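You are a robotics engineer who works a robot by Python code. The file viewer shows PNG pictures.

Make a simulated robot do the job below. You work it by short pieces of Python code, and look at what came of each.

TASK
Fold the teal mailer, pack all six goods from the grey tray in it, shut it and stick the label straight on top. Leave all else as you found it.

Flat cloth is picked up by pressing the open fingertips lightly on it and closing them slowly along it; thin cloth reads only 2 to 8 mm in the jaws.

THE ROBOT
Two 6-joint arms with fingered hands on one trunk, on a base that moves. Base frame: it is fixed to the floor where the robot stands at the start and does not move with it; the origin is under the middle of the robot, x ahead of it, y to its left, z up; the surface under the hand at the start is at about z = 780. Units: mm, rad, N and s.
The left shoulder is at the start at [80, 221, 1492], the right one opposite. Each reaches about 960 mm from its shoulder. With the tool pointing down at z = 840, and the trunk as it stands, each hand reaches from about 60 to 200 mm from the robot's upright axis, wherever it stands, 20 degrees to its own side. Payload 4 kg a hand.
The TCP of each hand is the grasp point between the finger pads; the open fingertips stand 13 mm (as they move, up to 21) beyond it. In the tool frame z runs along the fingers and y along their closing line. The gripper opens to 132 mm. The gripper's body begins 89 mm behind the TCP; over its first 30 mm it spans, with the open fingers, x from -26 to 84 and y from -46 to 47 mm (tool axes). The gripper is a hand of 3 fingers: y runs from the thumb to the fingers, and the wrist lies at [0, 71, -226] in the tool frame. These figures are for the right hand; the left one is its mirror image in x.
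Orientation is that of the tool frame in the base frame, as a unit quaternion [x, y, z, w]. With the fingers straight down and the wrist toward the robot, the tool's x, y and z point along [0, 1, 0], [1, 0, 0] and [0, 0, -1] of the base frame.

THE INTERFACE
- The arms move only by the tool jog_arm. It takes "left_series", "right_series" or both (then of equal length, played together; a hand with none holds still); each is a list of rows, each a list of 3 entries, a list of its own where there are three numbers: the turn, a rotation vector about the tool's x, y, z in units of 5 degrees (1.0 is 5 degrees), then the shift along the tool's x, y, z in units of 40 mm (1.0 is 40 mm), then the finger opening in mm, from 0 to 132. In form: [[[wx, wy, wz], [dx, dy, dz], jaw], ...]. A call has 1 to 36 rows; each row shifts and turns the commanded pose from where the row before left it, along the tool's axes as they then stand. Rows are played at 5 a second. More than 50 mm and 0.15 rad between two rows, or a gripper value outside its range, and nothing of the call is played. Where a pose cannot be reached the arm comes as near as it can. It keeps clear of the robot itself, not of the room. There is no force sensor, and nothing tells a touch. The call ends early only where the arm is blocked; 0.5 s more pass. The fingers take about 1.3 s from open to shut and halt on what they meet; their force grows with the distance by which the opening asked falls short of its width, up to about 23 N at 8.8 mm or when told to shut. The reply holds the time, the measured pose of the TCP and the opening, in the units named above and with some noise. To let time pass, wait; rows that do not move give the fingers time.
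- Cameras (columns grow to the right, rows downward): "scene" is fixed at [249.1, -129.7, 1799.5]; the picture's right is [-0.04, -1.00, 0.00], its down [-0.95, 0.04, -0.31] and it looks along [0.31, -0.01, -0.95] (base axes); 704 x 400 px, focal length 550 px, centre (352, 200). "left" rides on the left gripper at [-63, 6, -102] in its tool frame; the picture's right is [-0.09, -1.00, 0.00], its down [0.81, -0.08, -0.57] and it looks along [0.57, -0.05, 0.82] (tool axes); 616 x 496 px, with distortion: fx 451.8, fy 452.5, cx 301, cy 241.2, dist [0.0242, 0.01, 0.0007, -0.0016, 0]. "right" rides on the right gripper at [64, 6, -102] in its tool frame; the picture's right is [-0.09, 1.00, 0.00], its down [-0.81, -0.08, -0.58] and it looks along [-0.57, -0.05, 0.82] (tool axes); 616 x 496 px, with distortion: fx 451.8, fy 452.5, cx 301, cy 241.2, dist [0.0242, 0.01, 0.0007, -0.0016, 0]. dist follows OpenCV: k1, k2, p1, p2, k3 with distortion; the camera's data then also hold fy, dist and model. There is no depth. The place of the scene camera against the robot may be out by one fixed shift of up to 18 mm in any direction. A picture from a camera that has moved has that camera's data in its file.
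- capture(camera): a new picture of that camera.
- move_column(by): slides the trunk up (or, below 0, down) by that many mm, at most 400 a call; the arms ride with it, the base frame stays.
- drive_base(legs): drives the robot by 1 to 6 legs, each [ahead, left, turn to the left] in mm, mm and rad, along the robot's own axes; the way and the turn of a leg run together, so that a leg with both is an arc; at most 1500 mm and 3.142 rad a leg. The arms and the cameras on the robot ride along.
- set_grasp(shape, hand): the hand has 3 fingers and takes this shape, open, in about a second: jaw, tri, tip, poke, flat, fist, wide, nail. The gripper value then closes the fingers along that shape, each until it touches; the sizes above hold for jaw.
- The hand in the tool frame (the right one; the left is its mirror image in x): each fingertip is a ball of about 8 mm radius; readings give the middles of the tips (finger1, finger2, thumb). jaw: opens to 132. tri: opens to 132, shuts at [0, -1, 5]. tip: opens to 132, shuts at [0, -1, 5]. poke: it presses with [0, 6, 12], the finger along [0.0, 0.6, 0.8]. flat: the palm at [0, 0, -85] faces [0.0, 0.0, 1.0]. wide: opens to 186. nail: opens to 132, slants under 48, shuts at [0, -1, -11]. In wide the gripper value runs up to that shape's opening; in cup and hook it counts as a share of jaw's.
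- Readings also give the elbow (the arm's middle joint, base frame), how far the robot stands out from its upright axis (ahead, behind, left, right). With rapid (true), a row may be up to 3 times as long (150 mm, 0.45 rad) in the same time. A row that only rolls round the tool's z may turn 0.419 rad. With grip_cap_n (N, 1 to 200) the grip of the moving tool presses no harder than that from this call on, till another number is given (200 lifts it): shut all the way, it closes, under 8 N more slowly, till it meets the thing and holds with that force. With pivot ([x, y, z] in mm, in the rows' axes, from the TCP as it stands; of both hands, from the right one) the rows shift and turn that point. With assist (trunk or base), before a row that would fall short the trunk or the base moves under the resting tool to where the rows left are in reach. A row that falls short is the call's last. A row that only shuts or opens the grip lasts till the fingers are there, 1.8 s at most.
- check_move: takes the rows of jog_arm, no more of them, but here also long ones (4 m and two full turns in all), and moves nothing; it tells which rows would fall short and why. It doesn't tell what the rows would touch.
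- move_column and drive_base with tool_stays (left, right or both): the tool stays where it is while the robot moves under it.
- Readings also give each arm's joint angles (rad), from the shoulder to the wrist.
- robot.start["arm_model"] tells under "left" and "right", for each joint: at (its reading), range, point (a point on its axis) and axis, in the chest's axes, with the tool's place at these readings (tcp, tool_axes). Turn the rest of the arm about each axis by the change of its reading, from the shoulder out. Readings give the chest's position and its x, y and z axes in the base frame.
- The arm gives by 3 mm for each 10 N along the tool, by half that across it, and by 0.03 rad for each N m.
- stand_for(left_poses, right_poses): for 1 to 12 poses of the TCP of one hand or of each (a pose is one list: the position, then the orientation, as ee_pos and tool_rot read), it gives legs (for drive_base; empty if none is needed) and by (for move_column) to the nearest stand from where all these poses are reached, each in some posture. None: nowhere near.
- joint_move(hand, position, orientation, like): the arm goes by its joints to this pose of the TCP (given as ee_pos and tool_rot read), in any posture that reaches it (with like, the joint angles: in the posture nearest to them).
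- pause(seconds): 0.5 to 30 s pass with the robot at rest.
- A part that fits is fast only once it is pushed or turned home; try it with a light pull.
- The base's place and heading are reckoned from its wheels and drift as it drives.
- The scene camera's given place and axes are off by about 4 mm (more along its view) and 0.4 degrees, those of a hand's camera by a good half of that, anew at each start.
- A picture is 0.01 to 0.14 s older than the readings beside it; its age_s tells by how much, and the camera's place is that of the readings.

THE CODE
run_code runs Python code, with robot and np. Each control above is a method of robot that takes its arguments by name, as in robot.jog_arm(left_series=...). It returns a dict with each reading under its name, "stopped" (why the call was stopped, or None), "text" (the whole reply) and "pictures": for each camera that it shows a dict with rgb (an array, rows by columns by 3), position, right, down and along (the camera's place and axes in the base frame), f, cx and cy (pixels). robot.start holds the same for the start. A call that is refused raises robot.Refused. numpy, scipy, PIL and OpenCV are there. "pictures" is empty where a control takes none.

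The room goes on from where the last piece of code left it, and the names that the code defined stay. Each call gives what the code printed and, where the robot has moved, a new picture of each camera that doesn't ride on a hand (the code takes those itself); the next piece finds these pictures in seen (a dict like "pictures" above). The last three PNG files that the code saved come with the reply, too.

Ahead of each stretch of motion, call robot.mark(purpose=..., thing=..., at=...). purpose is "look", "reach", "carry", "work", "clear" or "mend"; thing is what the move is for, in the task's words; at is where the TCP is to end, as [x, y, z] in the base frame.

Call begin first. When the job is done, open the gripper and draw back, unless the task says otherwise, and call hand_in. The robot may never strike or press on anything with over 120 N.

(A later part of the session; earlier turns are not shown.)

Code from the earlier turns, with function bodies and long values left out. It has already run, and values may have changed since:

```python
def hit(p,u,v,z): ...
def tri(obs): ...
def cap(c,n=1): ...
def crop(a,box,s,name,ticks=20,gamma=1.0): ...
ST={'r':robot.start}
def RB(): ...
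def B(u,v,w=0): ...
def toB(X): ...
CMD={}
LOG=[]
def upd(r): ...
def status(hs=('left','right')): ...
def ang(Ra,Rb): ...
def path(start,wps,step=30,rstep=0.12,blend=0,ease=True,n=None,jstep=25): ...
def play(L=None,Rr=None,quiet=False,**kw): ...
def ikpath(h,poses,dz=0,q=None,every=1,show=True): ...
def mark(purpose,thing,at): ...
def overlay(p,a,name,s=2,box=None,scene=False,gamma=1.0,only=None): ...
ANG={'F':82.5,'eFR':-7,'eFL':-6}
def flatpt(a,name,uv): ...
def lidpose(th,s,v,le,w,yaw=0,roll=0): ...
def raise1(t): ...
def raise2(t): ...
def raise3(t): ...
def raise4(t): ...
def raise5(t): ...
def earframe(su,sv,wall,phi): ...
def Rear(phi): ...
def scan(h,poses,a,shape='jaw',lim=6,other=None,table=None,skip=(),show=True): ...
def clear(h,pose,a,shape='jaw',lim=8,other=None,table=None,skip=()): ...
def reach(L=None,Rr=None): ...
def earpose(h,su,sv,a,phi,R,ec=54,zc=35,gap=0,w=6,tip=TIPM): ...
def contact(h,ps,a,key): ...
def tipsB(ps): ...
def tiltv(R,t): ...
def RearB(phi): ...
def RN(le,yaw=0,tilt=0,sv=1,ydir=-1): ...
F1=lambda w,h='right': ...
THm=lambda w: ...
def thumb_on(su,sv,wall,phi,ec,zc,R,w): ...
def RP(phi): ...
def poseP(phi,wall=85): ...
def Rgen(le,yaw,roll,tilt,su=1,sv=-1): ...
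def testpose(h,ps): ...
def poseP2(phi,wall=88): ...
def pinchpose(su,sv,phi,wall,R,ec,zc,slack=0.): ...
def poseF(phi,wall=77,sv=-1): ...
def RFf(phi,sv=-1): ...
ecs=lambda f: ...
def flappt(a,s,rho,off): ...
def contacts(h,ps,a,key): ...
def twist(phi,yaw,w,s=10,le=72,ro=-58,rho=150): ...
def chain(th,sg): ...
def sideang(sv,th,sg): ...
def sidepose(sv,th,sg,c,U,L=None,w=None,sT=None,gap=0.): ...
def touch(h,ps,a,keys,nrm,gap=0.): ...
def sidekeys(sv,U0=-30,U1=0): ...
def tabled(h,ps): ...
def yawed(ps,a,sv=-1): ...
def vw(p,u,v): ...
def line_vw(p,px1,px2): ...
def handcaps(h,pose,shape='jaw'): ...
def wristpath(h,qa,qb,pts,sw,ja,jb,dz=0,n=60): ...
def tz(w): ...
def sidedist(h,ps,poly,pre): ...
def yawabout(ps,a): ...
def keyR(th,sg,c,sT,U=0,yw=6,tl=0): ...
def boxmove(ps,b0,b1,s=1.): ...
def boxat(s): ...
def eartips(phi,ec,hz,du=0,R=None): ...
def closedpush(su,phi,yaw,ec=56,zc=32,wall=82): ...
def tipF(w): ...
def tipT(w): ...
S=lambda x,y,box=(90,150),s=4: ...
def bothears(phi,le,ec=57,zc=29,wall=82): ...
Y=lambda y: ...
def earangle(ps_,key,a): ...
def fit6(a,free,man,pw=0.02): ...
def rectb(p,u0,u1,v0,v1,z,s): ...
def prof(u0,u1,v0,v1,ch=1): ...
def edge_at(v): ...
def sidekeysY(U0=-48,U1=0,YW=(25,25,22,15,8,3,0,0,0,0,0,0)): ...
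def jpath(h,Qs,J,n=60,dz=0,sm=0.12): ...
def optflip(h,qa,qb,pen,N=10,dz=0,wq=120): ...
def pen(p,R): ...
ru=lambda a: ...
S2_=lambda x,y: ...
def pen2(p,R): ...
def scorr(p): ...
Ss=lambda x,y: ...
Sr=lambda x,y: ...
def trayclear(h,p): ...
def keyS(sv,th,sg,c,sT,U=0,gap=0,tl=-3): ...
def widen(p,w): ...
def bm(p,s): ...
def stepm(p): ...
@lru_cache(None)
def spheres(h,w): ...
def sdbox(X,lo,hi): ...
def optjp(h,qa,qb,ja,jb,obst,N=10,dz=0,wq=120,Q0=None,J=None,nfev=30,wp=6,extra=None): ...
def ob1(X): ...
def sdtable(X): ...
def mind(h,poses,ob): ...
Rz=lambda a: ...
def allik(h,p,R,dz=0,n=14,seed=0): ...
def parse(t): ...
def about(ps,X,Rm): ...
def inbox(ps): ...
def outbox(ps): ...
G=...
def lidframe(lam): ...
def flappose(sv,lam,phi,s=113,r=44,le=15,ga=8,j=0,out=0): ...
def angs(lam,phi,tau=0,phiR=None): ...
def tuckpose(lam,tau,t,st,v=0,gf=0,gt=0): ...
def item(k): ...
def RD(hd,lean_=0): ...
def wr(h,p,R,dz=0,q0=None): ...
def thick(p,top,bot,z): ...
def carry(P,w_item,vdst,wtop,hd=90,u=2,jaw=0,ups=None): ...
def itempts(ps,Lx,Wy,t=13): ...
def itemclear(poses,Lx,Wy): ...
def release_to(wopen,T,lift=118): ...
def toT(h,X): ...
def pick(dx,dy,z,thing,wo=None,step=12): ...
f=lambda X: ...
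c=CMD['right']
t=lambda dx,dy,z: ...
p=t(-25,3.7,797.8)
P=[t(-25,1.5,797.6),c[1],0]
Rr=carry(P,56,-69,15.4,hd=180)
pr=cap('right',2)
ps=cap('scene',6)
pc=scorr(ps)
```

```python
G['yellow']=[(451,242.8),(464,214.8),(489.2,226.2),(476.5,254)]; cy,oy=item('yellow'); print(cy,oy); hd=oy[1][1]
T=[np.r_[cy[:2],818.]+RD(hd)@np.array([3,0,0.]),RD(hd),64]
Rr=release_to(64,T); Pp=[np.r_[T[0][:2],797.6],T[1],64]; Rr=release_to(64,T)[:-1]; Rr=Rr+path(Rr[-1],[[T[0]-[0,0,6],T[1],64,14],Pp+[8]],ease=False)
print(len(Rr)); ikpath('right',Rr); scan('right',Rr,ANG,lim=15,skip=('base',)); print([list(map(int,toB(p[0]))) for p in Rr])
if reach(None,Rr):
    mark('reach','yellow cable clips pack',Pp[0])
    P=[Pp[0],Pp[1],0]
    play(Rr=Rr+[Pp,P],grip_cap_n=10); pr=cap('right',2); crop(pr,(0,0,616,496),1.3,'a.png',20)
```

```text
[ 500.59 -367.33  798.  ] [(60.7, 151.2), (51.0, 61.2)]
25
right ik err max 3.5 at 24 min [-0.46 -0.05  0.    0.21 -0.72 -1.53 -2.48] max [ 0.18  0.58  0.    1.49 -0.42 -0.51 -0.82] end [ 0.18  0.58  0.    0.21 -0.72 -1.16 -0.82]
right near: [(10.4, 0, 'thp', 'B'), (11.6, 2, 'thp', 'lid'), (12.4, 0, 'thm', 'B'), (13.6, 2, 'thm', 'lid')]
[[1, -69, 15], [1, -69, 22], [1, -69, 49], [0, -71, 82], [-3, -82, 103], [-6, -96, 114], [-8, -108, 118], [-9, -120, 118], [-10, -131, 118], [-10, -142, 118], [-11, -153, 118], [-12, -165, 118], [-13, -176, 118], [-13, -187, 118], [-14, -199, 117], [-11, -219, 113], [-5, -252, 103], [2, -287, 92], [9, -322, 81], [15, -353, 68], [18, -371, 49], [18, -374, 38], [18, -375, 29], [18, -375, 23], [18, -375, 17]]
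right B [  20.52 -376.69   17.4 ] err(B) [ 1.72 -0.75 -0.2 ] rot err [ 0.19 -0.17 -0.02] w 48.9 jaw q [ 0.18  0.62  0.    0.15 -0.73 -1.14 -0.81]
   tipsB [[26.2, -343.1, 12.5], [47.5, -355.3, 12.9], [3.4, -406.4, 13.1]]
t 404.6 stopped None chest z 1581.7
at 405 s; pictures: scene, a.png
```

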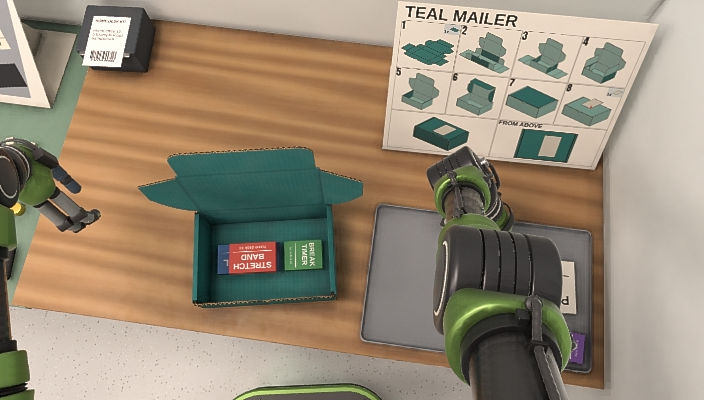

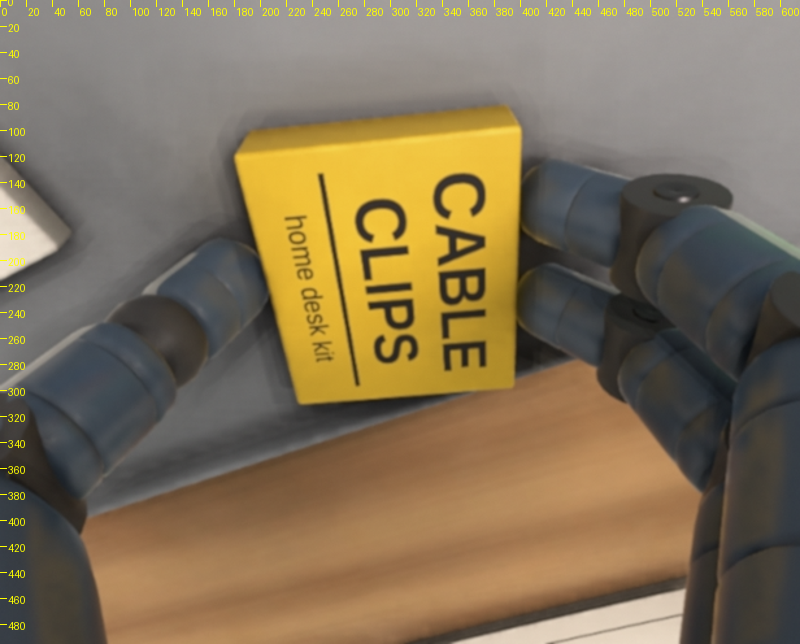

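```python
Rr=carry(P,51,-63,28.6,hd=180); itemclear(Rr,62,51); ikpath('right',Rr); scan('right',[[p[0],p[1],54] for p in Rr],ANG,lim=15,skip=('base',))
mark('carry','yellow cable clips pack',Rr[-1][0])
play(Rr=Rr)
pr=cap('right',2); crop(pr,(0,0,616,496),1.3,'a.png',50)
cw,ow=item('white'); cp_,op=item('purple'); print(cw,ow,cp_,op)
for nm,c_,hd in (('white',cw,-7),('purple',cp_,-13.6)):
    for z in (797,850,900): print(nm,z,wr('right',np.r_[c_[:2],z],RD(hd)))
for v in (-10,-20):
    for w in (42,50,125): print(v,w,wr('right',B(0,v,w),RB()@RD(90)))
```

```text
item near [(14.5, 18, 'iR'), (14.5, 18, 'rR'), (16.8, 19, 'iR'), (17.3, 19, 'rR')]
right ik err max 0.1 at 0 min [-0.47 -0.11  0.    0.21 -0.72 -1.41 -2.55] max [ 0.18  0.59  0.    1.57 -0.37 -0.56 -0.83] end [-0.47  0.09  0.    1.05 -0.55 -0.56 -2.31]
right near: [(11.4, 22, 'thp', 'B'), (11.5, 22, 'thp', 'lid'), (13.4, 22, 'thm', 'B'), (13.5, 22, 'thm', 'lid')]
right B [  3.45 -62.72  31.1 ] err(B) [1.45 0.28 2.5 ] rot err [ 0.24 -0.08 -0.19] w 46.9 jaw q [-0.47  0.07  0.    1.08 -0.55 -0.57 -2.31]
   tipsB [[-26.1, -74.5, 26.5], [-26.7, -50.1, 26.6], [36.1, -62.8, 28.3]]
t 409.8 stopped None chest z 1582.6
[ 402.62 -482.69  791.  ] [(136.3, 83.0), (95.4, 173.0)] [ 294.18 -507.99  796.1 ] [(75.4, 76.4), (50.6, 166.4)]
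white 797 (array([ 0.6 ,  0.6 ,  0.  ,  0.21, -0.31, -1.42, -0.34]), np.float64(11.6973316276649))
white 850 (array([ 0.6 ,  0.41,  0.  ,  0.72, -0.31, -1.76, -0.44]), np.float64(8.857725175114111e-08))
white 900 (array([ 0.6 ,  0.32,  0.  ,  1.02, -0.33, -1.97, -0.51]), np.float64(1.5512606767579144e-05))
purple 797 (array([ 0.82,  0.3 ,  0.  ,  0.71, -0.36, -1.62, -0.49]), np.float64(9.7035732185633e-09))
purple 850 (array([ 0.82,  0.18,  0.  ,  1.06, -0.38, -1.84, -0.57]), np.float64(8.324700327574662e-11))
purple 900 (array([ 0.82,  0.13,  0.  ,  1.29, -0.4 , -2.  , -0.64]), np.float64(8.743625242048697e-05))
-10 42 (array([-0.64,  0.64,  0.  ,  0.21,  2.57,  1.33,  2.46]), np.float64(1.9201304466840867))
-10 50 (array([-0.64,  0.56,  0.  ,  0.4 , -0.56, -1.43, -0.74]), np.float64(2.894476314350426e-10))
-10 125 (array([-0.64,  0.34,  0.  ,  1.01, -0.56, -1.77, -0.95]), np.float64(4.4485398041645366e-13))
-20 42 (array([-0.62,  0.58,  0.  ,  0.32, -0.57, -1.38, -0.72]), np.float64(1.4581860149564624e-10))
-20 50 (array([-0.62,  0.51,  0.  ,  0.49, -0.56, -1.46, -0.77]), np.float64(3.910085024816667e-09))
-20 125 (array([-0.62,  0.32,  0.  ,  1.04, -0.57, -1.77, -0.97]), np.float64(9.087283604138925e-07))
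at 410 s; pictures: scene, a.png
```

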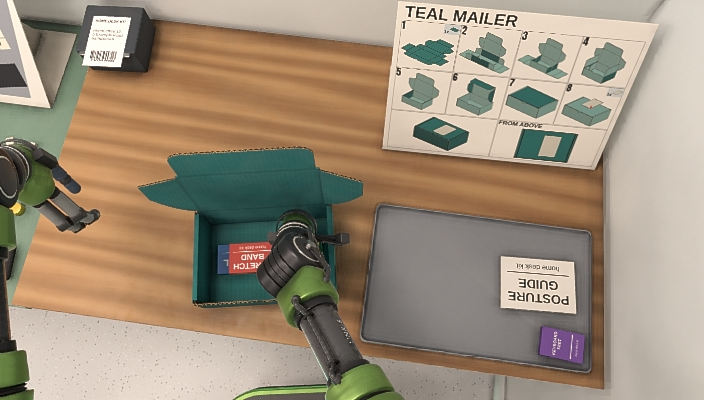

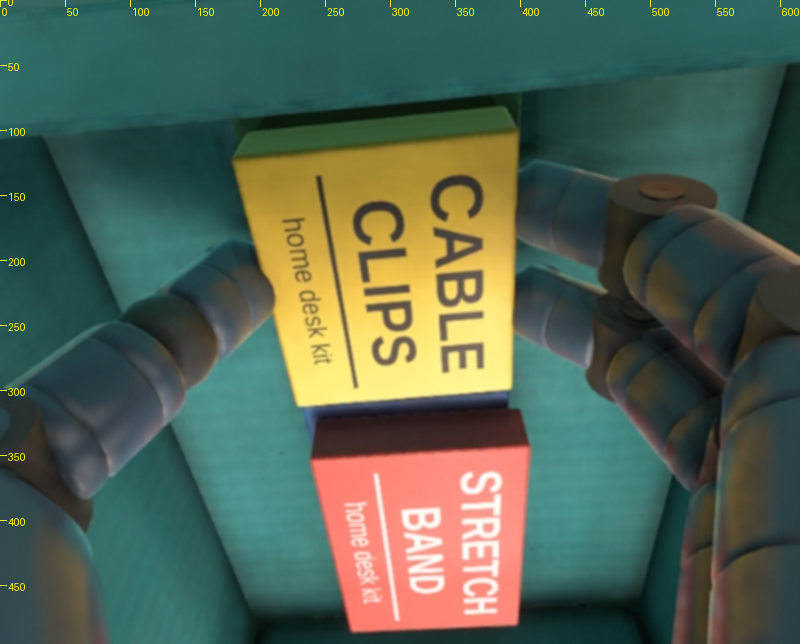

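```python
c=CMD['right']; cb_=toB(c[0]); o=[c[0],c[1],60]
T=[np.r_[cw[:2],848.],RD(-7),112]
W=[[c[0]+[0,0,14],c[1],60,14],[B(0,cb_[1],92),RB()@RD(178),60,40],[B(-8,cb_[1]-35,118),RD(160),64],[np.array([420,-250,895.]),RD(95),90],[np.array([406,-420,875.]),RD(25),112],T]
Rr=[o]+path(o,W,step=45,rstep=0.142,blend=0.8); print(len(Rr)); Q,_=ikpath('right',Rr); scan('right',Rr,ANG,lim=15,skip=('base',))
print(max(ang(a[1],b[1]) for a,b in zip(Rr,Rr[1:])))
if reach(None,Rr):
    mark('reach','white posture guide',T[0]-[0,0,30])
    play(Rr=Rr,quiet=True)
    r=upd(robot.move_column(by=-30)); LOG.append(r['text'])
    for h in CMD: CMD[h]=[CMD[h][0]-[0,0,30],CMD[h][1],CMD[h][2]]
    status(); pr=cap('right',4); crop(pr,(0,0,616,496),1.7,'a.png',20)
```

```text
28
right ik err max 0.0 at 20 min [-0.47 -0.09  0.    0.7  -0.71 -1.81 -2.39] max [ 0.6   0.42  0.    1.53 -0.31 -0.56 -0.44] end [ 0.6   0.42  0.    0.7  -0.31 -1.75 -0.44]
right near: [(10.4, 0, 'thp', 'B'), (10.4, 1, 'thp', 'lid'), (12.4, 0, 'thm', 'B'), (12.4, 1, 'thm', 'lid')]
0.13728517854486158
left B [ 65.53 265.84 178.8 ] err(B) [1.22 1.66 0.65] rot err [ 0.07 -0.05  0.3 ] w 43.1 wide q [ 0.15  0.05  0.    1.67 -0.1  -1.14 -2.72]
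   tipsB [[34.0, 262.3, 175.9], [45.0, 240.7, 179.3], [91.1, 278.5, 170.9]]
right B [ -79.74 -490.82   36.9 ] err(B) [-0.53 -0.3  -1.1 ] rot err [ 0.24 -0.1   0.03] w 113.5 jaw q [ 0.61  0.39  0.    0.76 -0.31 -1.77 -0.45]
   tipsB [[-14.3, -487.5, 31.6], [-17.1, -512.0, 31.1], [-144.1, -481.6, 31.5]]
t 418.6 stopped None chest z 1552.2
at 419 s; pictures: scene, a.png
```

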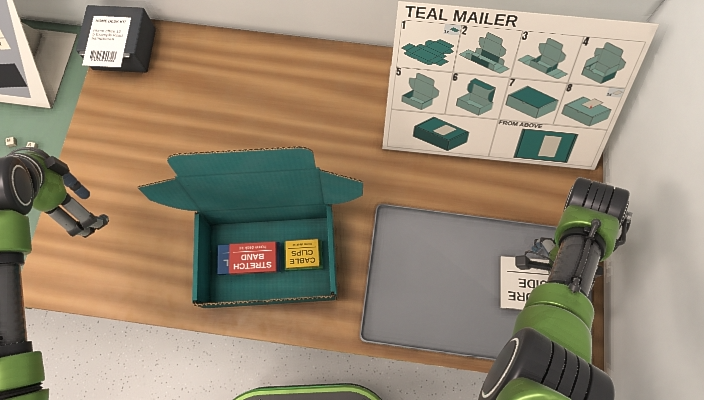

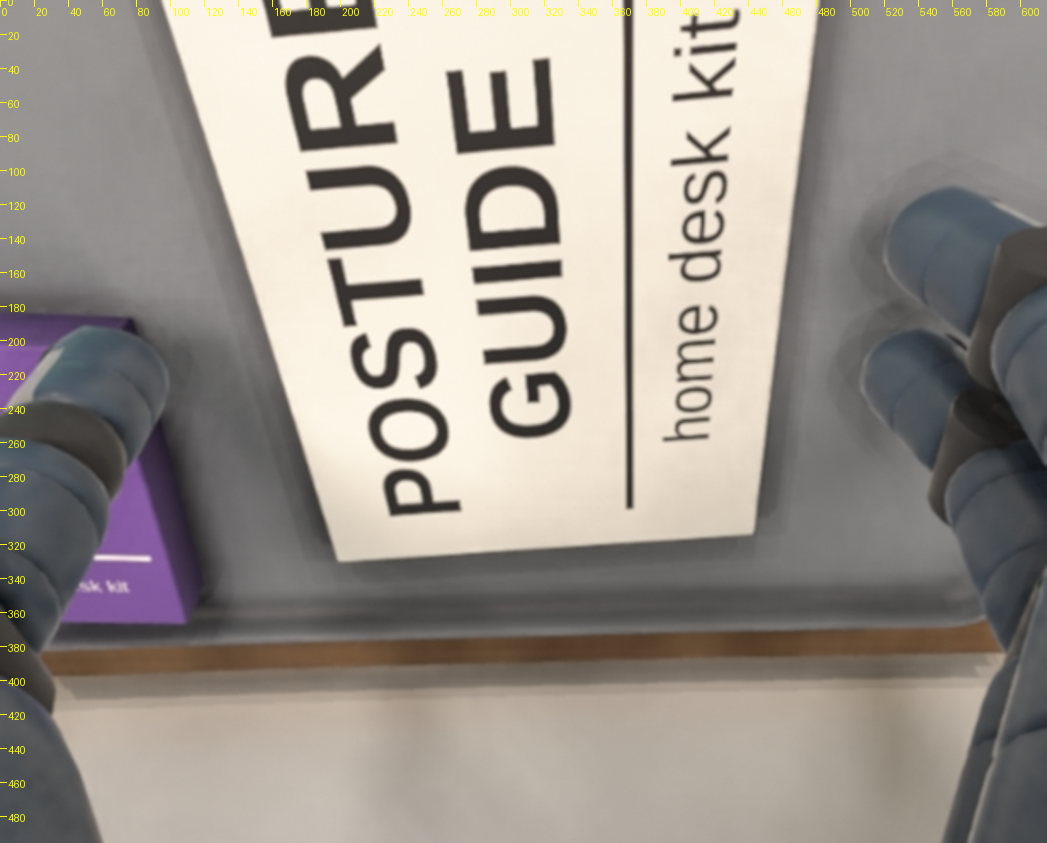

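```python
prE=pr
for z in (790,792):
    print(z,[toT('right',hit(pr,*q,z)).tolist() for q in ((95,0),(199,330),(443,314),(481,0))])
print('purple',[toT('right',hit(pr,*q,796.5)).tolist() for q in ((108,366),(82,275))],[toT('right',hit(pr,*q,785)).tolist() for q in ((77,187),(121,345))])
print(tri([(pr,199,330),(pc,576.3,313.7)]),tri([(pr,443,314),(pc,574,262)]),tri([(pr,108,366),(pc,584.7,334.5)]))
print(ST['r']['right_fingertips'])
```

```text
790 [[51.3, -47.1, 27.1], [-66.4, -47.3, 26.6], [-66.7, 49.6, 26.7], [42.4, 49.7, 27.1]]
792 [[51.4, -46.3, 25.1], [-64.4, -46.5, 24.6], [-64.7, 48.9, 24.7], [42.7, 49.0, 25.1]]
purple [[-76.4, -85.5, 20.0], [-29.6, -78.8, 20.2]] [[-1.8, -74.7, 31.8], [-76.9, -84.3, 31.5]]
(array([ 346.87, -544.76,  788.96]), [array([1.3, 1.1]), array([-0.3,  0.3])]) (array([ 443.01, -557.69,  787.38]), [array([-2.3,  0.1]), array([-0.1, -0.4])]) (array([ 308.94, -549.36,  797.23]), [array([2.7, 2.7]), array([-0.7,  0.5])])
[[12.7, 64.3, 5.4], [-12.0, 65.0, 5.8], [-0.2, -65.0, 5.3]]
at 419 s; pictures: none, as the robot has not moved
```

```python
c=CMD['right']; p=c[0]+c[1]@np.array([3,1.2,0.]); p[2]=796.5
mark('reach','white posture guide',p)
Rr=path(c,[[p+[0,0,12],c[1],104,10],[p,c[1],104,6]],blend=0.3)
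play(Rr=Rr); pr=cap('right',2); crop(pr,(0,60,616,360),1.6,'a.png',50)
```

```text
right B [ -76.78 -488.38   17.6 ] err(B) [ 0.81 -0.66  1.1 ] rot err [ 0.21 -0.42  0.03] w 103.6 jaw q [ 0.6   0.47  0.    0.55 -0.3  -1.65 -0.41]
   tipsB [[-14.1, -485.2, 13.2], [-19.9, -508.8, 12.9], [-137.7, -479.3, 13.4]]
t 420.1 stopped None chest z 1553.1
at 420 s; pictures: scene, a.png
```

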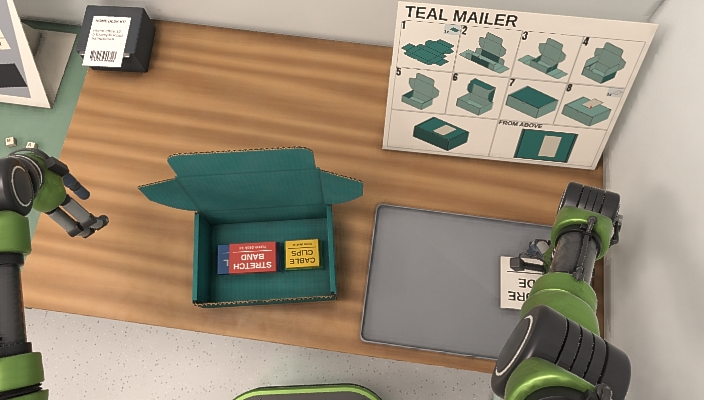

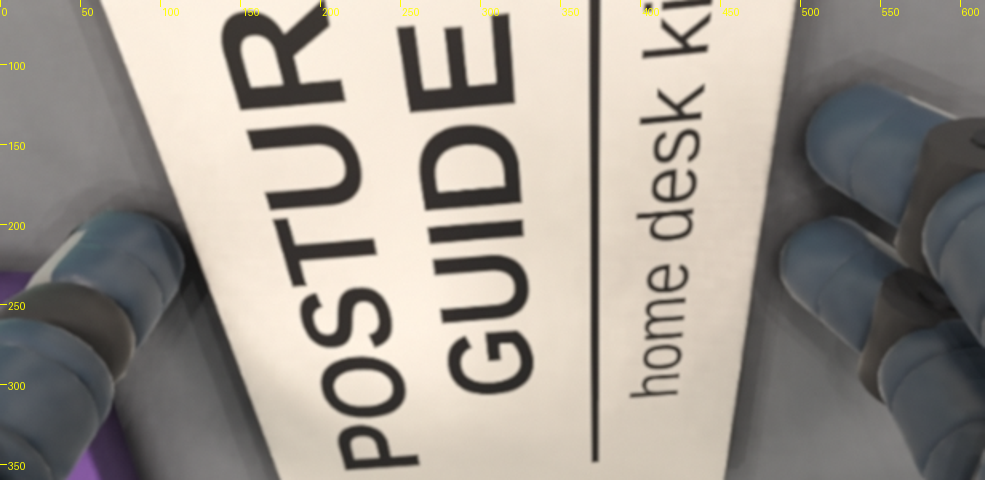

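```python
c=CMD['right']; p=c[0]-[0,0,2.0]; P=[p,c[1],0]
play(Rr=[[p,c[1],104],P,P,P],grip_cap_n=10); print(ST['r']['right_fingertips'])
pr=cap('right',2); crop(pr,(0,60,616,420),1.6,'a.png',50)
```

```text
right B [ -75.81 -489.61   17.3 ] err(B) [ 1.78 -1.89  2.8 ] rot err [ 0.05 -0.41 -0.06] w 91.2 jaw q [ 0.6   0.48  0.    0.53 -0.29 -1.64 -0.4 ]
   tipsB [[-21.1, -485.3, 12.8], [-24.0, -509.3, 12.5], [-130.7, -481.7, 12.4]]
t 421.6 stopped None chest z 1552.1
[[12.2, 53.5, 4.9], [-11.9, 54.1, 5.2], [-0.2, -55.5, 4.5]]
at 422 s; pictures: scene, a.png
```

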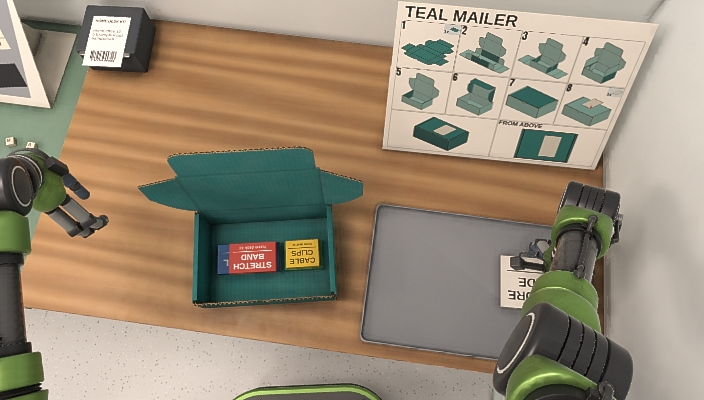

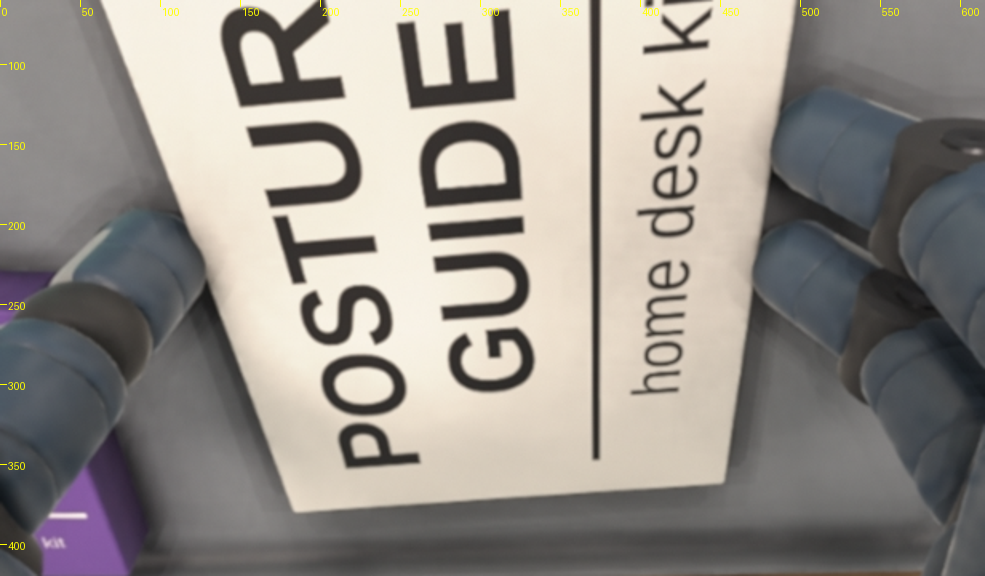

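```python
R90=RB()@RD(90); p1=P[0]+[0,0,22]
W=[[P[0]+[-4,25,48],RD(-2),0,25],[np.array([415,-330,872.]),RD(42),0],[B(-22,-190,122),RD(80),0],[B(-6,-55,122),R90,0],[B(1,-12,108),R90,0,30],[B(1,-12,58),R90,0,25],[B(1,-12,42.8),R90,0,8]]
Rc=path([p1,P[1],0],W,step=38,rstep=0.11,blend=0.8); print(len(Rc)); ikpath('right',Rc); scan('right',[[p[0],p[1],96] for p in Rc],ANG,lim=15,skip=('base',),other=('left',[CMD['left']])); itemclear(Rc,139,96)
mark('carry','white posture guide',Rc[-1][0])
play(Rr=path(P,[[p1,P[1],0]],step=7)); print(ST['r']['right_fingertips'])
pr=cap('right',2); crop(pr,(0,60,616,420),1.6,'a.png',50)
```

```text
25
right ik err max 0.0 at 13 min [-0.63  0.04  0.    0.69 -0.64 -1.91 -1.17] max [ 0.58  0.44  0.    1.46 -0.32 -1.58 -0.46] end [-0.63  0.44  0.    0.69 -0.55 -1.58 -0.83]
right near: []
item near [(8.9, 21, 'B'), (8.9, 22, 'B'), (8.9, 23, 'B'), (8.9, 24, 'B')]
right B [ -76.31 -489.39   36.3 ] err(B) [ 1.28 -1.68 -0.2 ] rot err [ 0.32 -0.03 -0.06] w 89.2 jaw q [ 0.6   0.4   0.    0.74 -0.3  -1.76 -0.44]
   tipsB [[-21.6, -485.2, 31.3], [-24.8, -509.5, 30.9], [-129.8, -481.6, 32.4]]
t 423.0 stopped None chest z 1553.3
[[12.1, 53.5, 5.0], [-12.4, 53.9, 5.3], [-0.1, -54.1, 3.9]]
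at 423 s; pictures: scene, a.png
```

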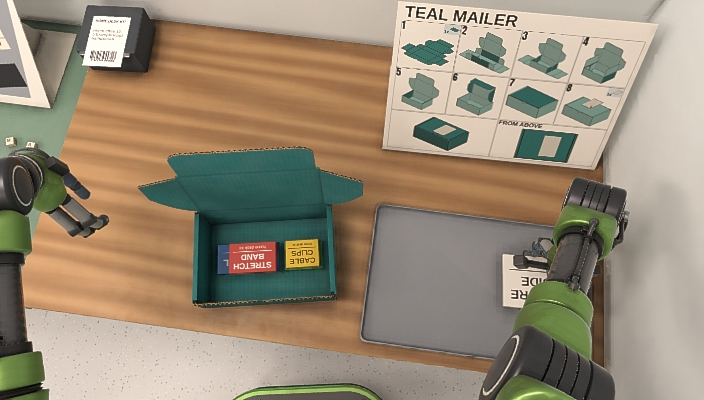

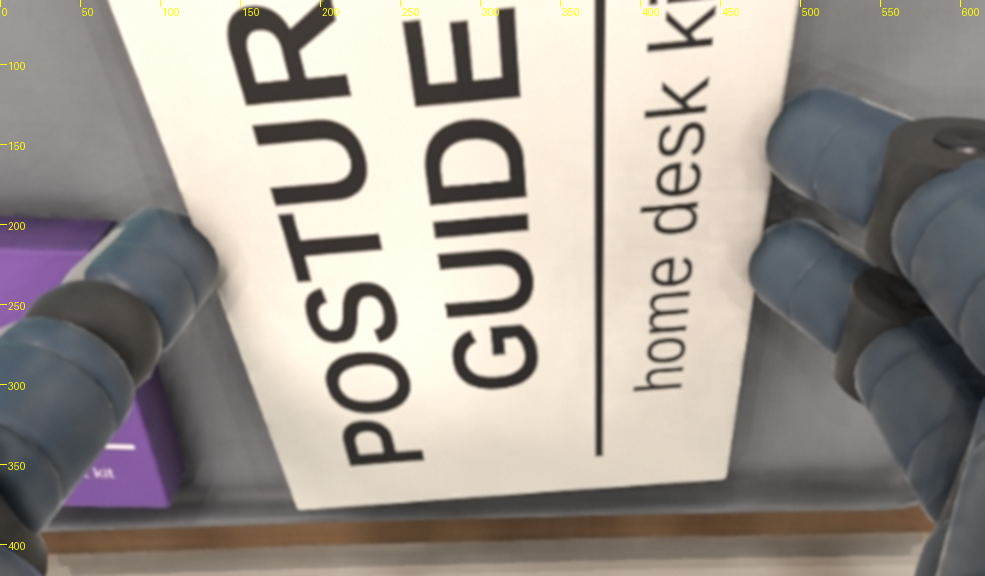

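```python
play(Rr=Rc); print(ST['r']['right_fingertips'])
pr=cap('right',2); overlay(pr,ANG,'a.png',1.5)
```

```text
right B [  3.04 -10.8   50.4 ] err(B) [2.04 1.2  7.6 ] rot err [ 0.92 -0.13 -0.4 ] w 61.2 jaw q [-0.63  0.41  0.    0.77 -0.54 -1.61 -0.85]
   tipsB [[-8.8, 27.0, 47.2], [15.2, 27.0, 46.9], [2.4, -50.4, 45.9]]
t 428.6 stopped None chest z 1550.9
[[12.1, 37.7, 3.8], [-11.9, 37.8, 4.1], [0.4, -39.7, 3.9]]
at 429 s; pictures: scene, a.png
```

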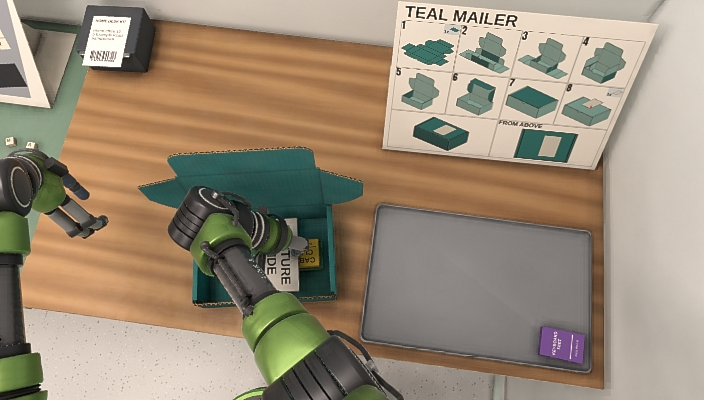

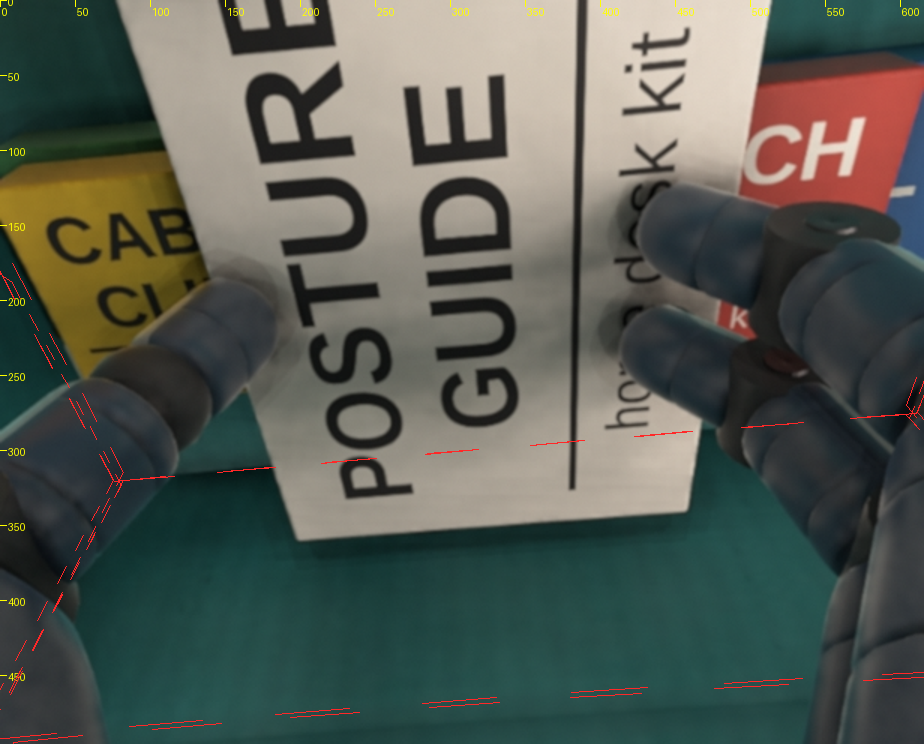

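```python
c=CMD['right']; o=[c[0]+[0,0,9],c[1],58]
Rq=RD(-13.6); T=[np.r_[cp_[:2],824.]+Rq@np.array([5,5,0.]),Rq,64]
W=[[c[0]+[0,0,22],c[1],62,14],[B(-1,-14,98),c[1],64,40],[B(-10,-50,120),RD(88),64],[B(-50,-200,112),RD(58),64],[np.array([325,-420,858.]),RD(8),64],[T[0]+[0,0,14],Rq,64],T+[20]]
Rr=[o]+path(o,W,step=45,rstep=0.135,blend=0.8); print(len(Rr)); Q,_=ikpath('right',Rr); scan('right',Rr,ANG,lim=15,skip=('base',))
if reach(None,Rr):
    mark('reach','purple keyboard feet pack',T[0])
    play(Rr=Rr); pr=cap('right',4); crop(pr,(0,0,616,496),1.7,'a.png',20); ps=cap('scene',4); overlay(ps,ANG,'b.png',4,(170,180,360,320),scene=True)
```

```text
19
right ik err max 0.0 at 3 min [-0.63 -0.04  0.    0.75 -0.58 -1.99 -1.  ] max [ 0.8   0.42  0.    1.5  -0.37 -1.61 -0.56] end [ 0.8   0.18  0.    1.08 -0.37 -1.86 -0.56]
right near: []
right B [-184.81 -509.9    42.9 ] err(B) [-2.72 -0.13 -1.1 ] rot err [ 0.66  0.07 -0.21] w 63.6 jaw q [ 0.81  0.17  0.    1.1  -0.37 -1.86 -0.57]
   tipsB [[-143.5, -508.9, 37.6], [-148.7, -532.3, 37.8], [-224.7, -499.2, 38.8]]
t 432.9 stopped None chest z 1552.9
at 433 s; pictures: scene, a.png, b.png
```

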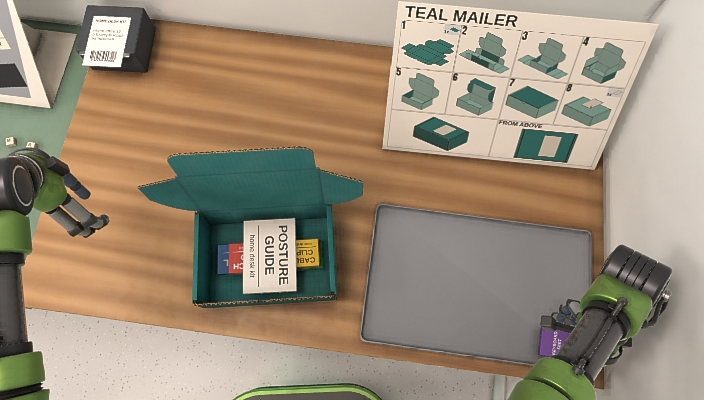

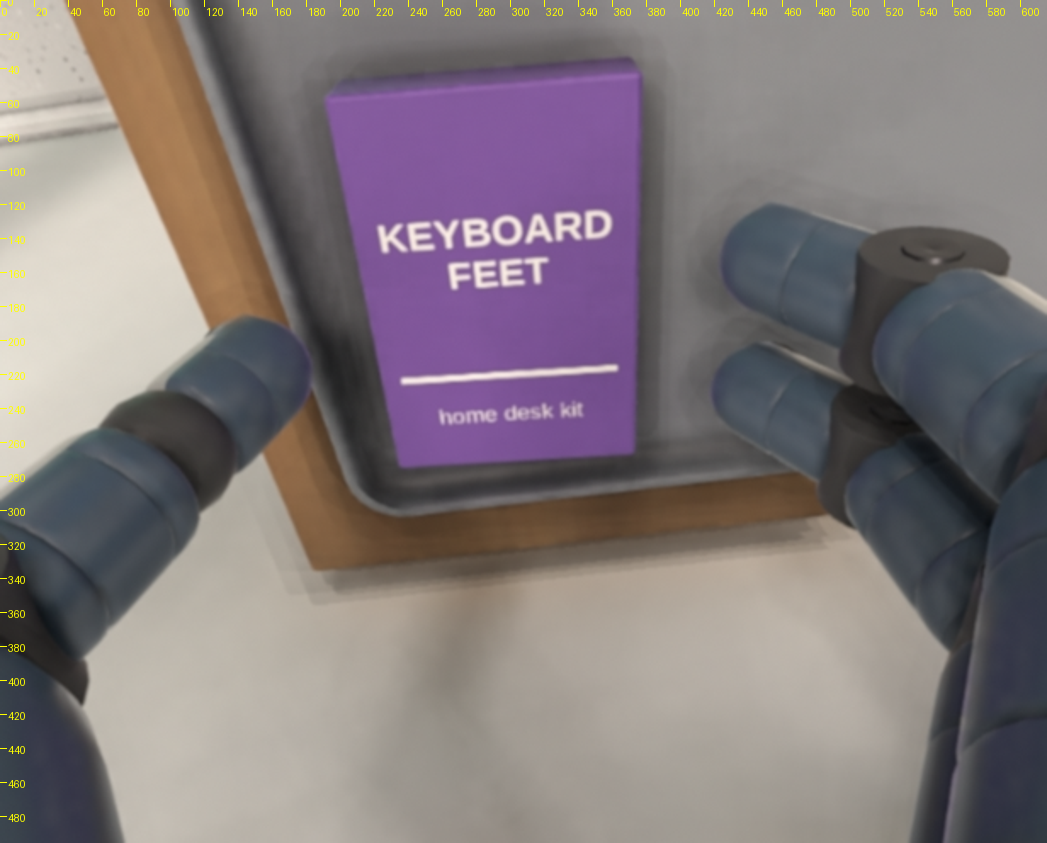

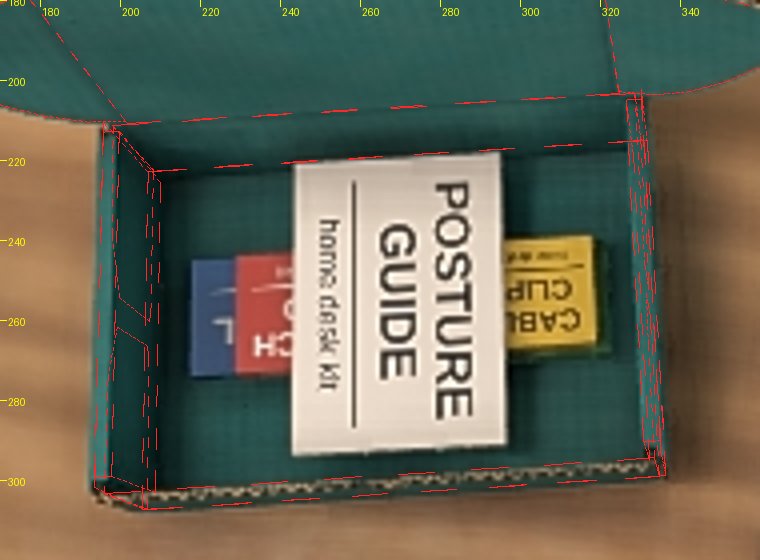

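```python
prF=pr
for z in (796,798):
    print(z,[toT('right',hit(pr,*q,z)).tolist() for q in ((191,58),(377,43),(373,267),(235,275))])
for z in (792,795): print('rim',z,[toT('right',hit(pr,*q,z)).tolist() for q in ((128,60),(135,60),(160,160),(166,160),(195,260),(200,260))])
print('white',[toB(hit(scorr(ps),*q,815)).round(1).tolist() for q in ((243.3,221),(295,218),(296.7,291),(243,293.7))])
print(ST['r']['right_fingertips'])
crop(pr,(100,30,260,310),3.8,'a.png',10)
```

```text
796 [[37.2, -27.2, 27.4], [36.5, 23.8, 27.2], [-40.3, 22.6, 26.4], [-39.4, -28.5, 26.6]]
798 [[37.6, -26.7, 25.4], [36.9, 23.5, 25.2], [-38.7, 22.4, 24.4], [-37.9, -28.0, 24.6]]
rim 792 [[37.3, -46.0, 31.5], [37.1, -44.1, 31.5], [6.6, -45.4, 31.2], [6.4, -43.5, 31.2], [-34.2, -43.2, 30.7], [-34.3, -41.4, 30.7]]
rim 795 [[37.9, -44.9, 28.5], [37.7, -43.0, 28.5], [7.9, -44.3, 28.2], [7.7, -42.4, 28.2], [-32.0, -42.1, 27.7], [-32.1, -40.3, 27.7]]
white [[69.7, 44.2, 35.0], [69.4, -51.9, 35.0], [-66.5, -50.5, 35.0], [-65.1, 45.2, 35.0]]
[[11.7, 39.6, 5.3], [-12.3, 40.7, 4.8], [-0.1, -41.3, 4.3]]
at 433 s; pictures: a.png
```

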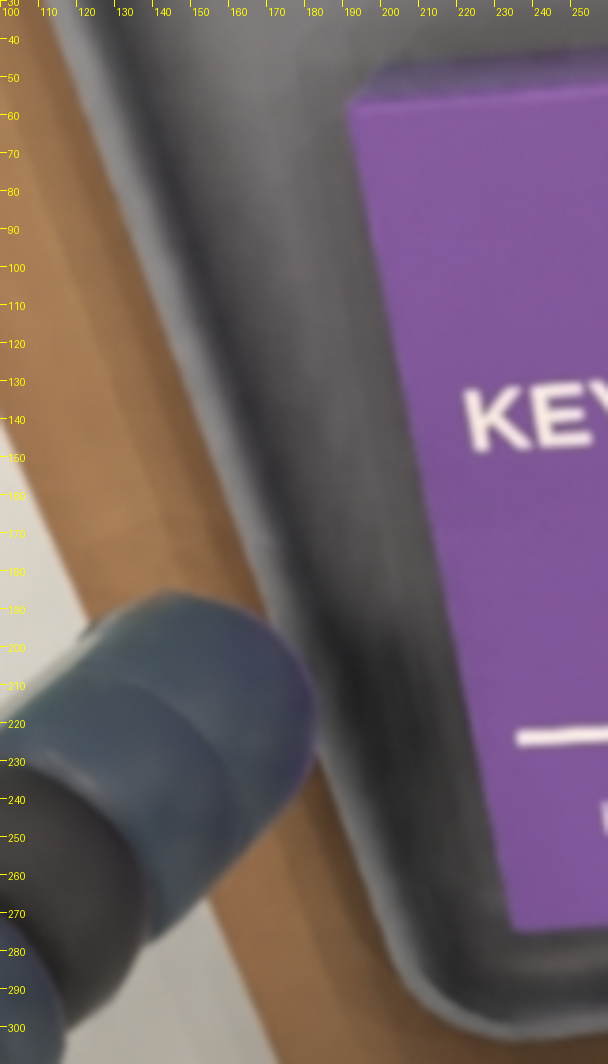

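```python
c=CMD['right']; t=lambda dy,dz:[c[0]+c[1]@np.array([-1,dy,dz]),c[1],64]
Rr=[t(1.5,6),t(3.5,14),t(4,18.2),t(7.3,21.2),t(9.8,24.4),t(10.8,26.3),t(10.8,26.3)]
P=[Rr[-1][0],c[1],0]; mark('reach','purple keyboard feet pack',P[0])
play(Rr=Rr+[P,P],grip_cap_n=10); pr=cap('right',2); crop(pr,(0,0,616,496),1.3,'a.png',50)
```

```text
right B [-173.72 -514.86   17.9 ] err(B) [-1.81 -1.34  0.2 ] rot err [ 0.34  0.11 -0.05] w 46.8 jaw q [ 0.8   0.24  0.    0.92 -0.35 -1.76 -0.52]
   tipsB [[-139.3, -510.9, 13.0], [-145.8, -534.7, 12.1], [-203.7, -506.6, 15.2]]
t 435.7 stopped None chest z 1552.9
at 436 s; pictures: scene, a.png
```

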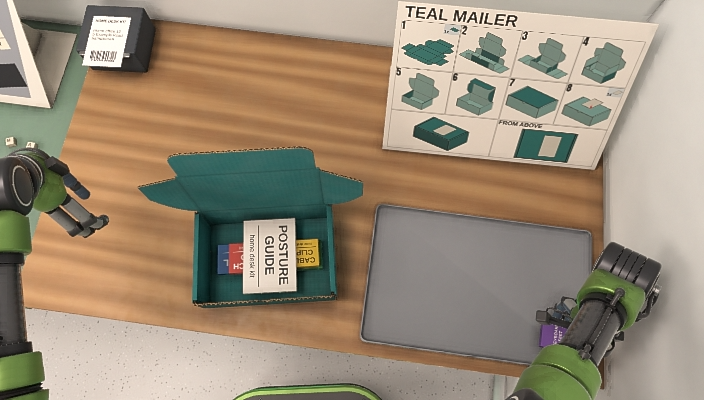

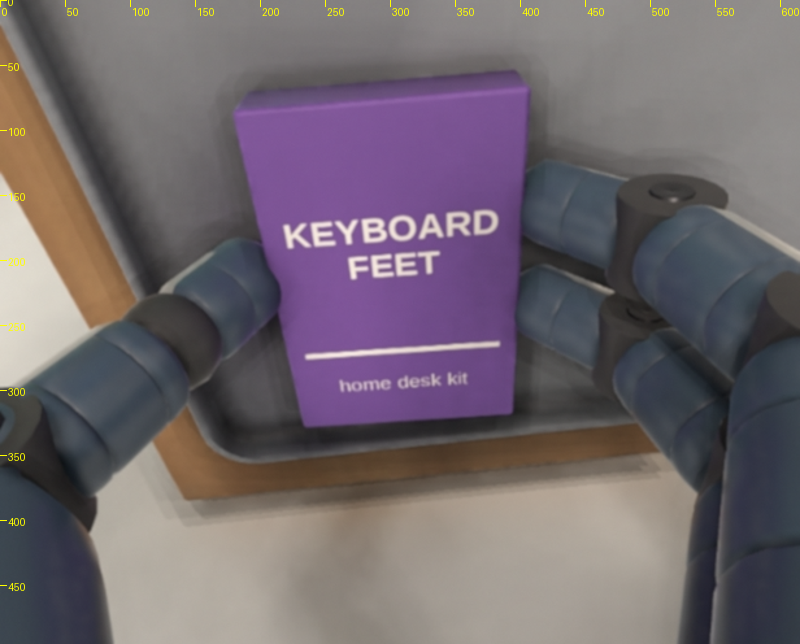

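```python
W=[[P[0]+[0,2,16],P[1],0,9],[P[0]+[8,35,48],RD(-8),0,30],[np.array([370,-330,868.]),RD(35),0],[B(-30,-185,120),RD(74),0],[B(-6,-50,120),R90,0],[B(1,-8,100),R90,0,30],[B(1,-8,64),R90,0,25],[B(1,-8,49.3),R90,0,8]]
Rc=path(P,W,step=45,rstep=0.13,blend=0.8); print(len(Rc)); ikpath('right',Rc); scan('right',[[p[0],p[1],52] for p in Rc],ANG,lim=15,skip=('base',),other=('left',[CMD['left']])); itemclear(Rc,80,51)
if reach(None,Rc):
    mark('carry','purple keyboard feet pack',Rc[-1][0]); play(Rr=Rc)
    pr=cap('right',2); overlay(pr,ANG,'a.png',1.3)
```

```text
24
right ik err max 0.0 at 6 min [-0.64 -0.04  0.    0.7  -0.6  -1.94 -1.08] max [ 0.79  0.44  0.    1.49 -0.35 -1.6  -0.51] end [-0.64  0.44  0.    0.7  -0.55 -1.6  -0.84]
right near: []
item near [(24.5, 15, 'rR'), (24.5, 15, 'sR'), (24.5, 16, 'iR'), (24.5, 16, 'rR')]
right B [ 0.06 -5.63 53.8 ] err(B) [-0.94  2.37  4.5 ] rot err [ 0.35  0.11 -0.4 ] w 46.8 jaw q [-0.65  0.41  0.    0.78 -0.55 -1.63 -0.85]
   tipsB [[-12.4, 26.7, 49.1], [12.4, 25.8, 48.2], [-0.4, -36.7, 50.8]]
t 440.9 stopped None chest z 1551.9
at 441 s; pictures: scene, a.png
```

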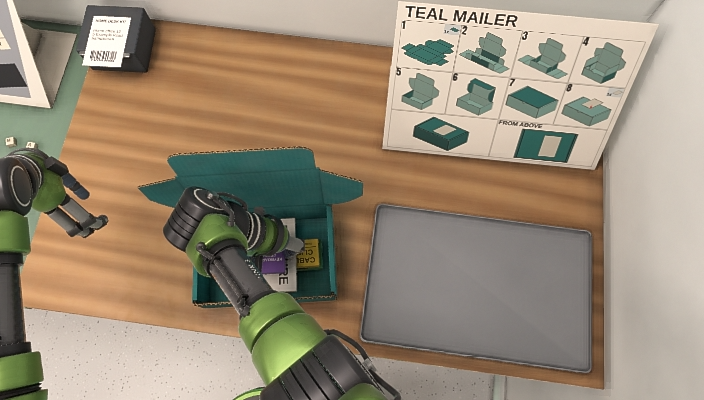

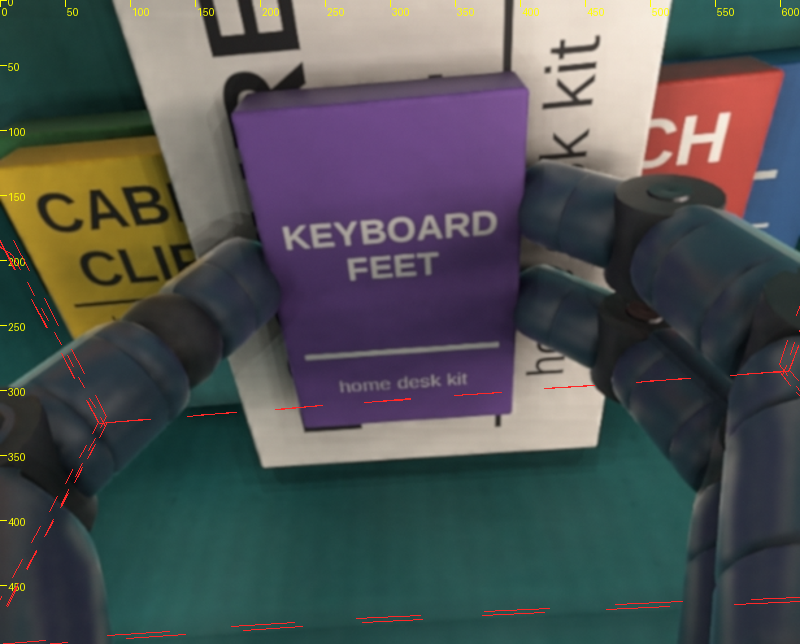

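```python
def fp(sv,lam,phi,ph0,j=0,out=0):
    t=np.clip((phi-ph0)/(96-ph0),0,1); return flappose(sv,lam,phi,le=5+13*t,ga=8+6*t,j=j,out=out)
gL=fp(1,-2.5,7,7,j=44); gR=fp(-1,-2.5,13,13,j=44)
c=CMD['right']; o=[c[0]+[0,0,3],c[1],60]
hR=fp(-1,-2.5,13,13,j=44,out=42)
W=[[c[0]+[0,0,18],c[1],60,14],[B(0,-12,105),c[1],58,40],[B(8,-95,190),RB()@RD(125),50],[hR[0]+RB()@np.array([-38,6,8.]),Rz(-8)@hR[1],44],hR+[25],gR+[14]]
Rr=[o]+path(o,W,step=42,rstep=0.13,blend=0.6)
L=path(CMD['left'],[[gL[0]+RB()@np.array([-2,52,4.]),Rz(5)@gL[1],44],gL+[15]],step=20,blend=0.8)
L=[CMD['left']]*(len(Rr)-len(L))+L
print(len(Rr),len(L)); ikpath('right',Rr); ikpath('left',L)
scan('right',Rr,ANG,lim=18,other=('left',L)); scan('left',L,ANG,lim=18); print(reach(L,Rr))
FK=[(-2.5,0),(-2.3,0.25),(-2,0.5),(-1.6,0.75),(-1,1)]
for lam,t in FK+[(20,1),(40,1),(55,1)]:
    pl_=fp(1,lam,7+89*t,7); pr_=fp(-1,lam,13+83*t,13); aa=angs(lam,7+89*t,0,13+83*t)
    print(lam,t,clear('left',pl_,aa,lim=16,other=('right',pr_),skip=('dL','dR'))[:3],clear('right',pr_,aa,lim=16,skip=('dL','dR'))[:2],np.round(wr('left',pl_[0],pl_[1])[0],2),np.round(wr('right',pr_[0],pr_[1])[0],2))
```

```text
19 19
right ik err max 0.0 at 15 min [-0.64  0.03  0.    0.75 -0.7  -1.79 -2.77] max [-0.12  0.42  0.    1.85 -0.08 -1.17 -0.85] end [-0.13  0.13  0.    1.62 -0.08 -1.17 -2.75]
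left ik err max 0.0 at 11 min [-0.07  0.06  0.    1.63 -0.1  -1.18 -2.9 ] max [ 0.15  0.12  0.    1.66  0.   -1.13 -2.72] end [-0.07  0.12  0.    1.63 -0.01 -1.17 -2.88]
right near: [(13.1, 11, 'thd', 'dR'), (16.3, 10, 'thm', 'dR')]
left near: [(14.4, 16, 'thd', 'dL')]
True
-2.5 0 [] [] [-0.07  0.12  0.    1.63 -0.01 -1.17 -2.88] [-0.13  0.13  0.    1.62 -0.08 -1.17 -2.75]
-2.3 0.25 [] [] [-0.11  0.08  0.    1.68 -0.21 -1.27 -2.44] [-0.17  0.1   0.    1.65 -0.26 -1.28 -2.35]
-2 0.5 [] [] [-0.16  0.05  0.    1.71 -0.35 -1.41 -2.02] [-0.21  0.08  0.    1.68 -0.37 -1.42 -1.96]
-1.6 0.75 [] [] [-0.22  0.03  0.    1.73 -0.42 -1.56 -1.61] [-0.26  0.06  0.    1.7  -0.43 -1.57 -1.59]
-1 1 [] [] [-0.29  0.02  0.    1.74 -0.45 -1.71 -1.19] [-0.32  0.05  0.    1.71 -0.45 -1.7  -1.19]
20 1 [] [] [-0.41 -0.27  0.    1.86 -0.62 -1.32 -0.83] [-0.44 -0.25  0.    1.84 -0.61 -1.31 -0.85]
40 1 [] [] [-0.6  -0.41  0.    1.69 -1.03 -1.04 -0.2 ] [-0.61 -0.38  0.    1.67 -1.02 -1.02 -0.22]
55 1 [(15.0, 'f2d', 'iL'), (15.0, 'f2d', 'rL'), (15.3, 'thd', 'iL')] [(15.0, 'f1d', 'iR'), (15.0, 'f1d', 'rR')] [-0.74 -0.36  0.    1.37 -1.42 -1.07  0.39] [-0.74 -0.35  0.    1.36 -1.44 -1.04  0.38]
at 441 s; pictures: scene
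```

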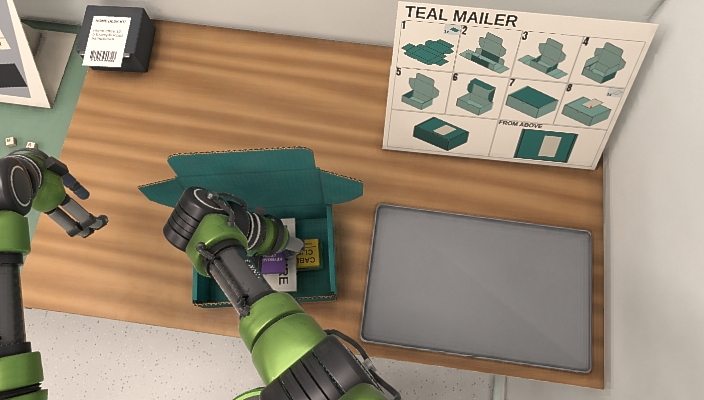

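```python
mark('reach','mailer dust flaps',gR[0])
play(L,Rr)
pl=cap('left',3); pr=cap('right',3); ps=cap('scene',4)
overlay(pl,ANG,'a.png',1.5); overlay(pr,ANG,'b.png',1.5); overlay(ps,ANG,'c.png',3.5,(90,130,400,340),scene=True)
```

```text
left B [ 80.81 156.26 195.2 ] err(B) [ 0.73  1.97 -0.91] rot err [0.03 0.19 0.3 ] w 43.1 wide q [-0.07  0.11  0.    1.64 -0.01 -1.17 -2.88]
   tipsB [[50.0, 164.3, 192.4], [52.6, 140.1, 195.8], [109.2, 158.9, 187.2]]
right B [  74.28 -153.37  198.7 ] err(B) [-1.22  0.09  2.39] rot err [ 0.18 -0.07 -0.15] w 43.6 jaw q [-0.13  0.12  0.    1.64 -0.08 -1.18 -2.75]
   tipsB [[42.1, -158.3, 196.4], [47.0, -134.5, 198.5], [104.2, -159.8, 190.6]]
t 445.5 stopped None chest z 1552.4
at 445 s; pictures: scene, a.png, b.png, c.png
```

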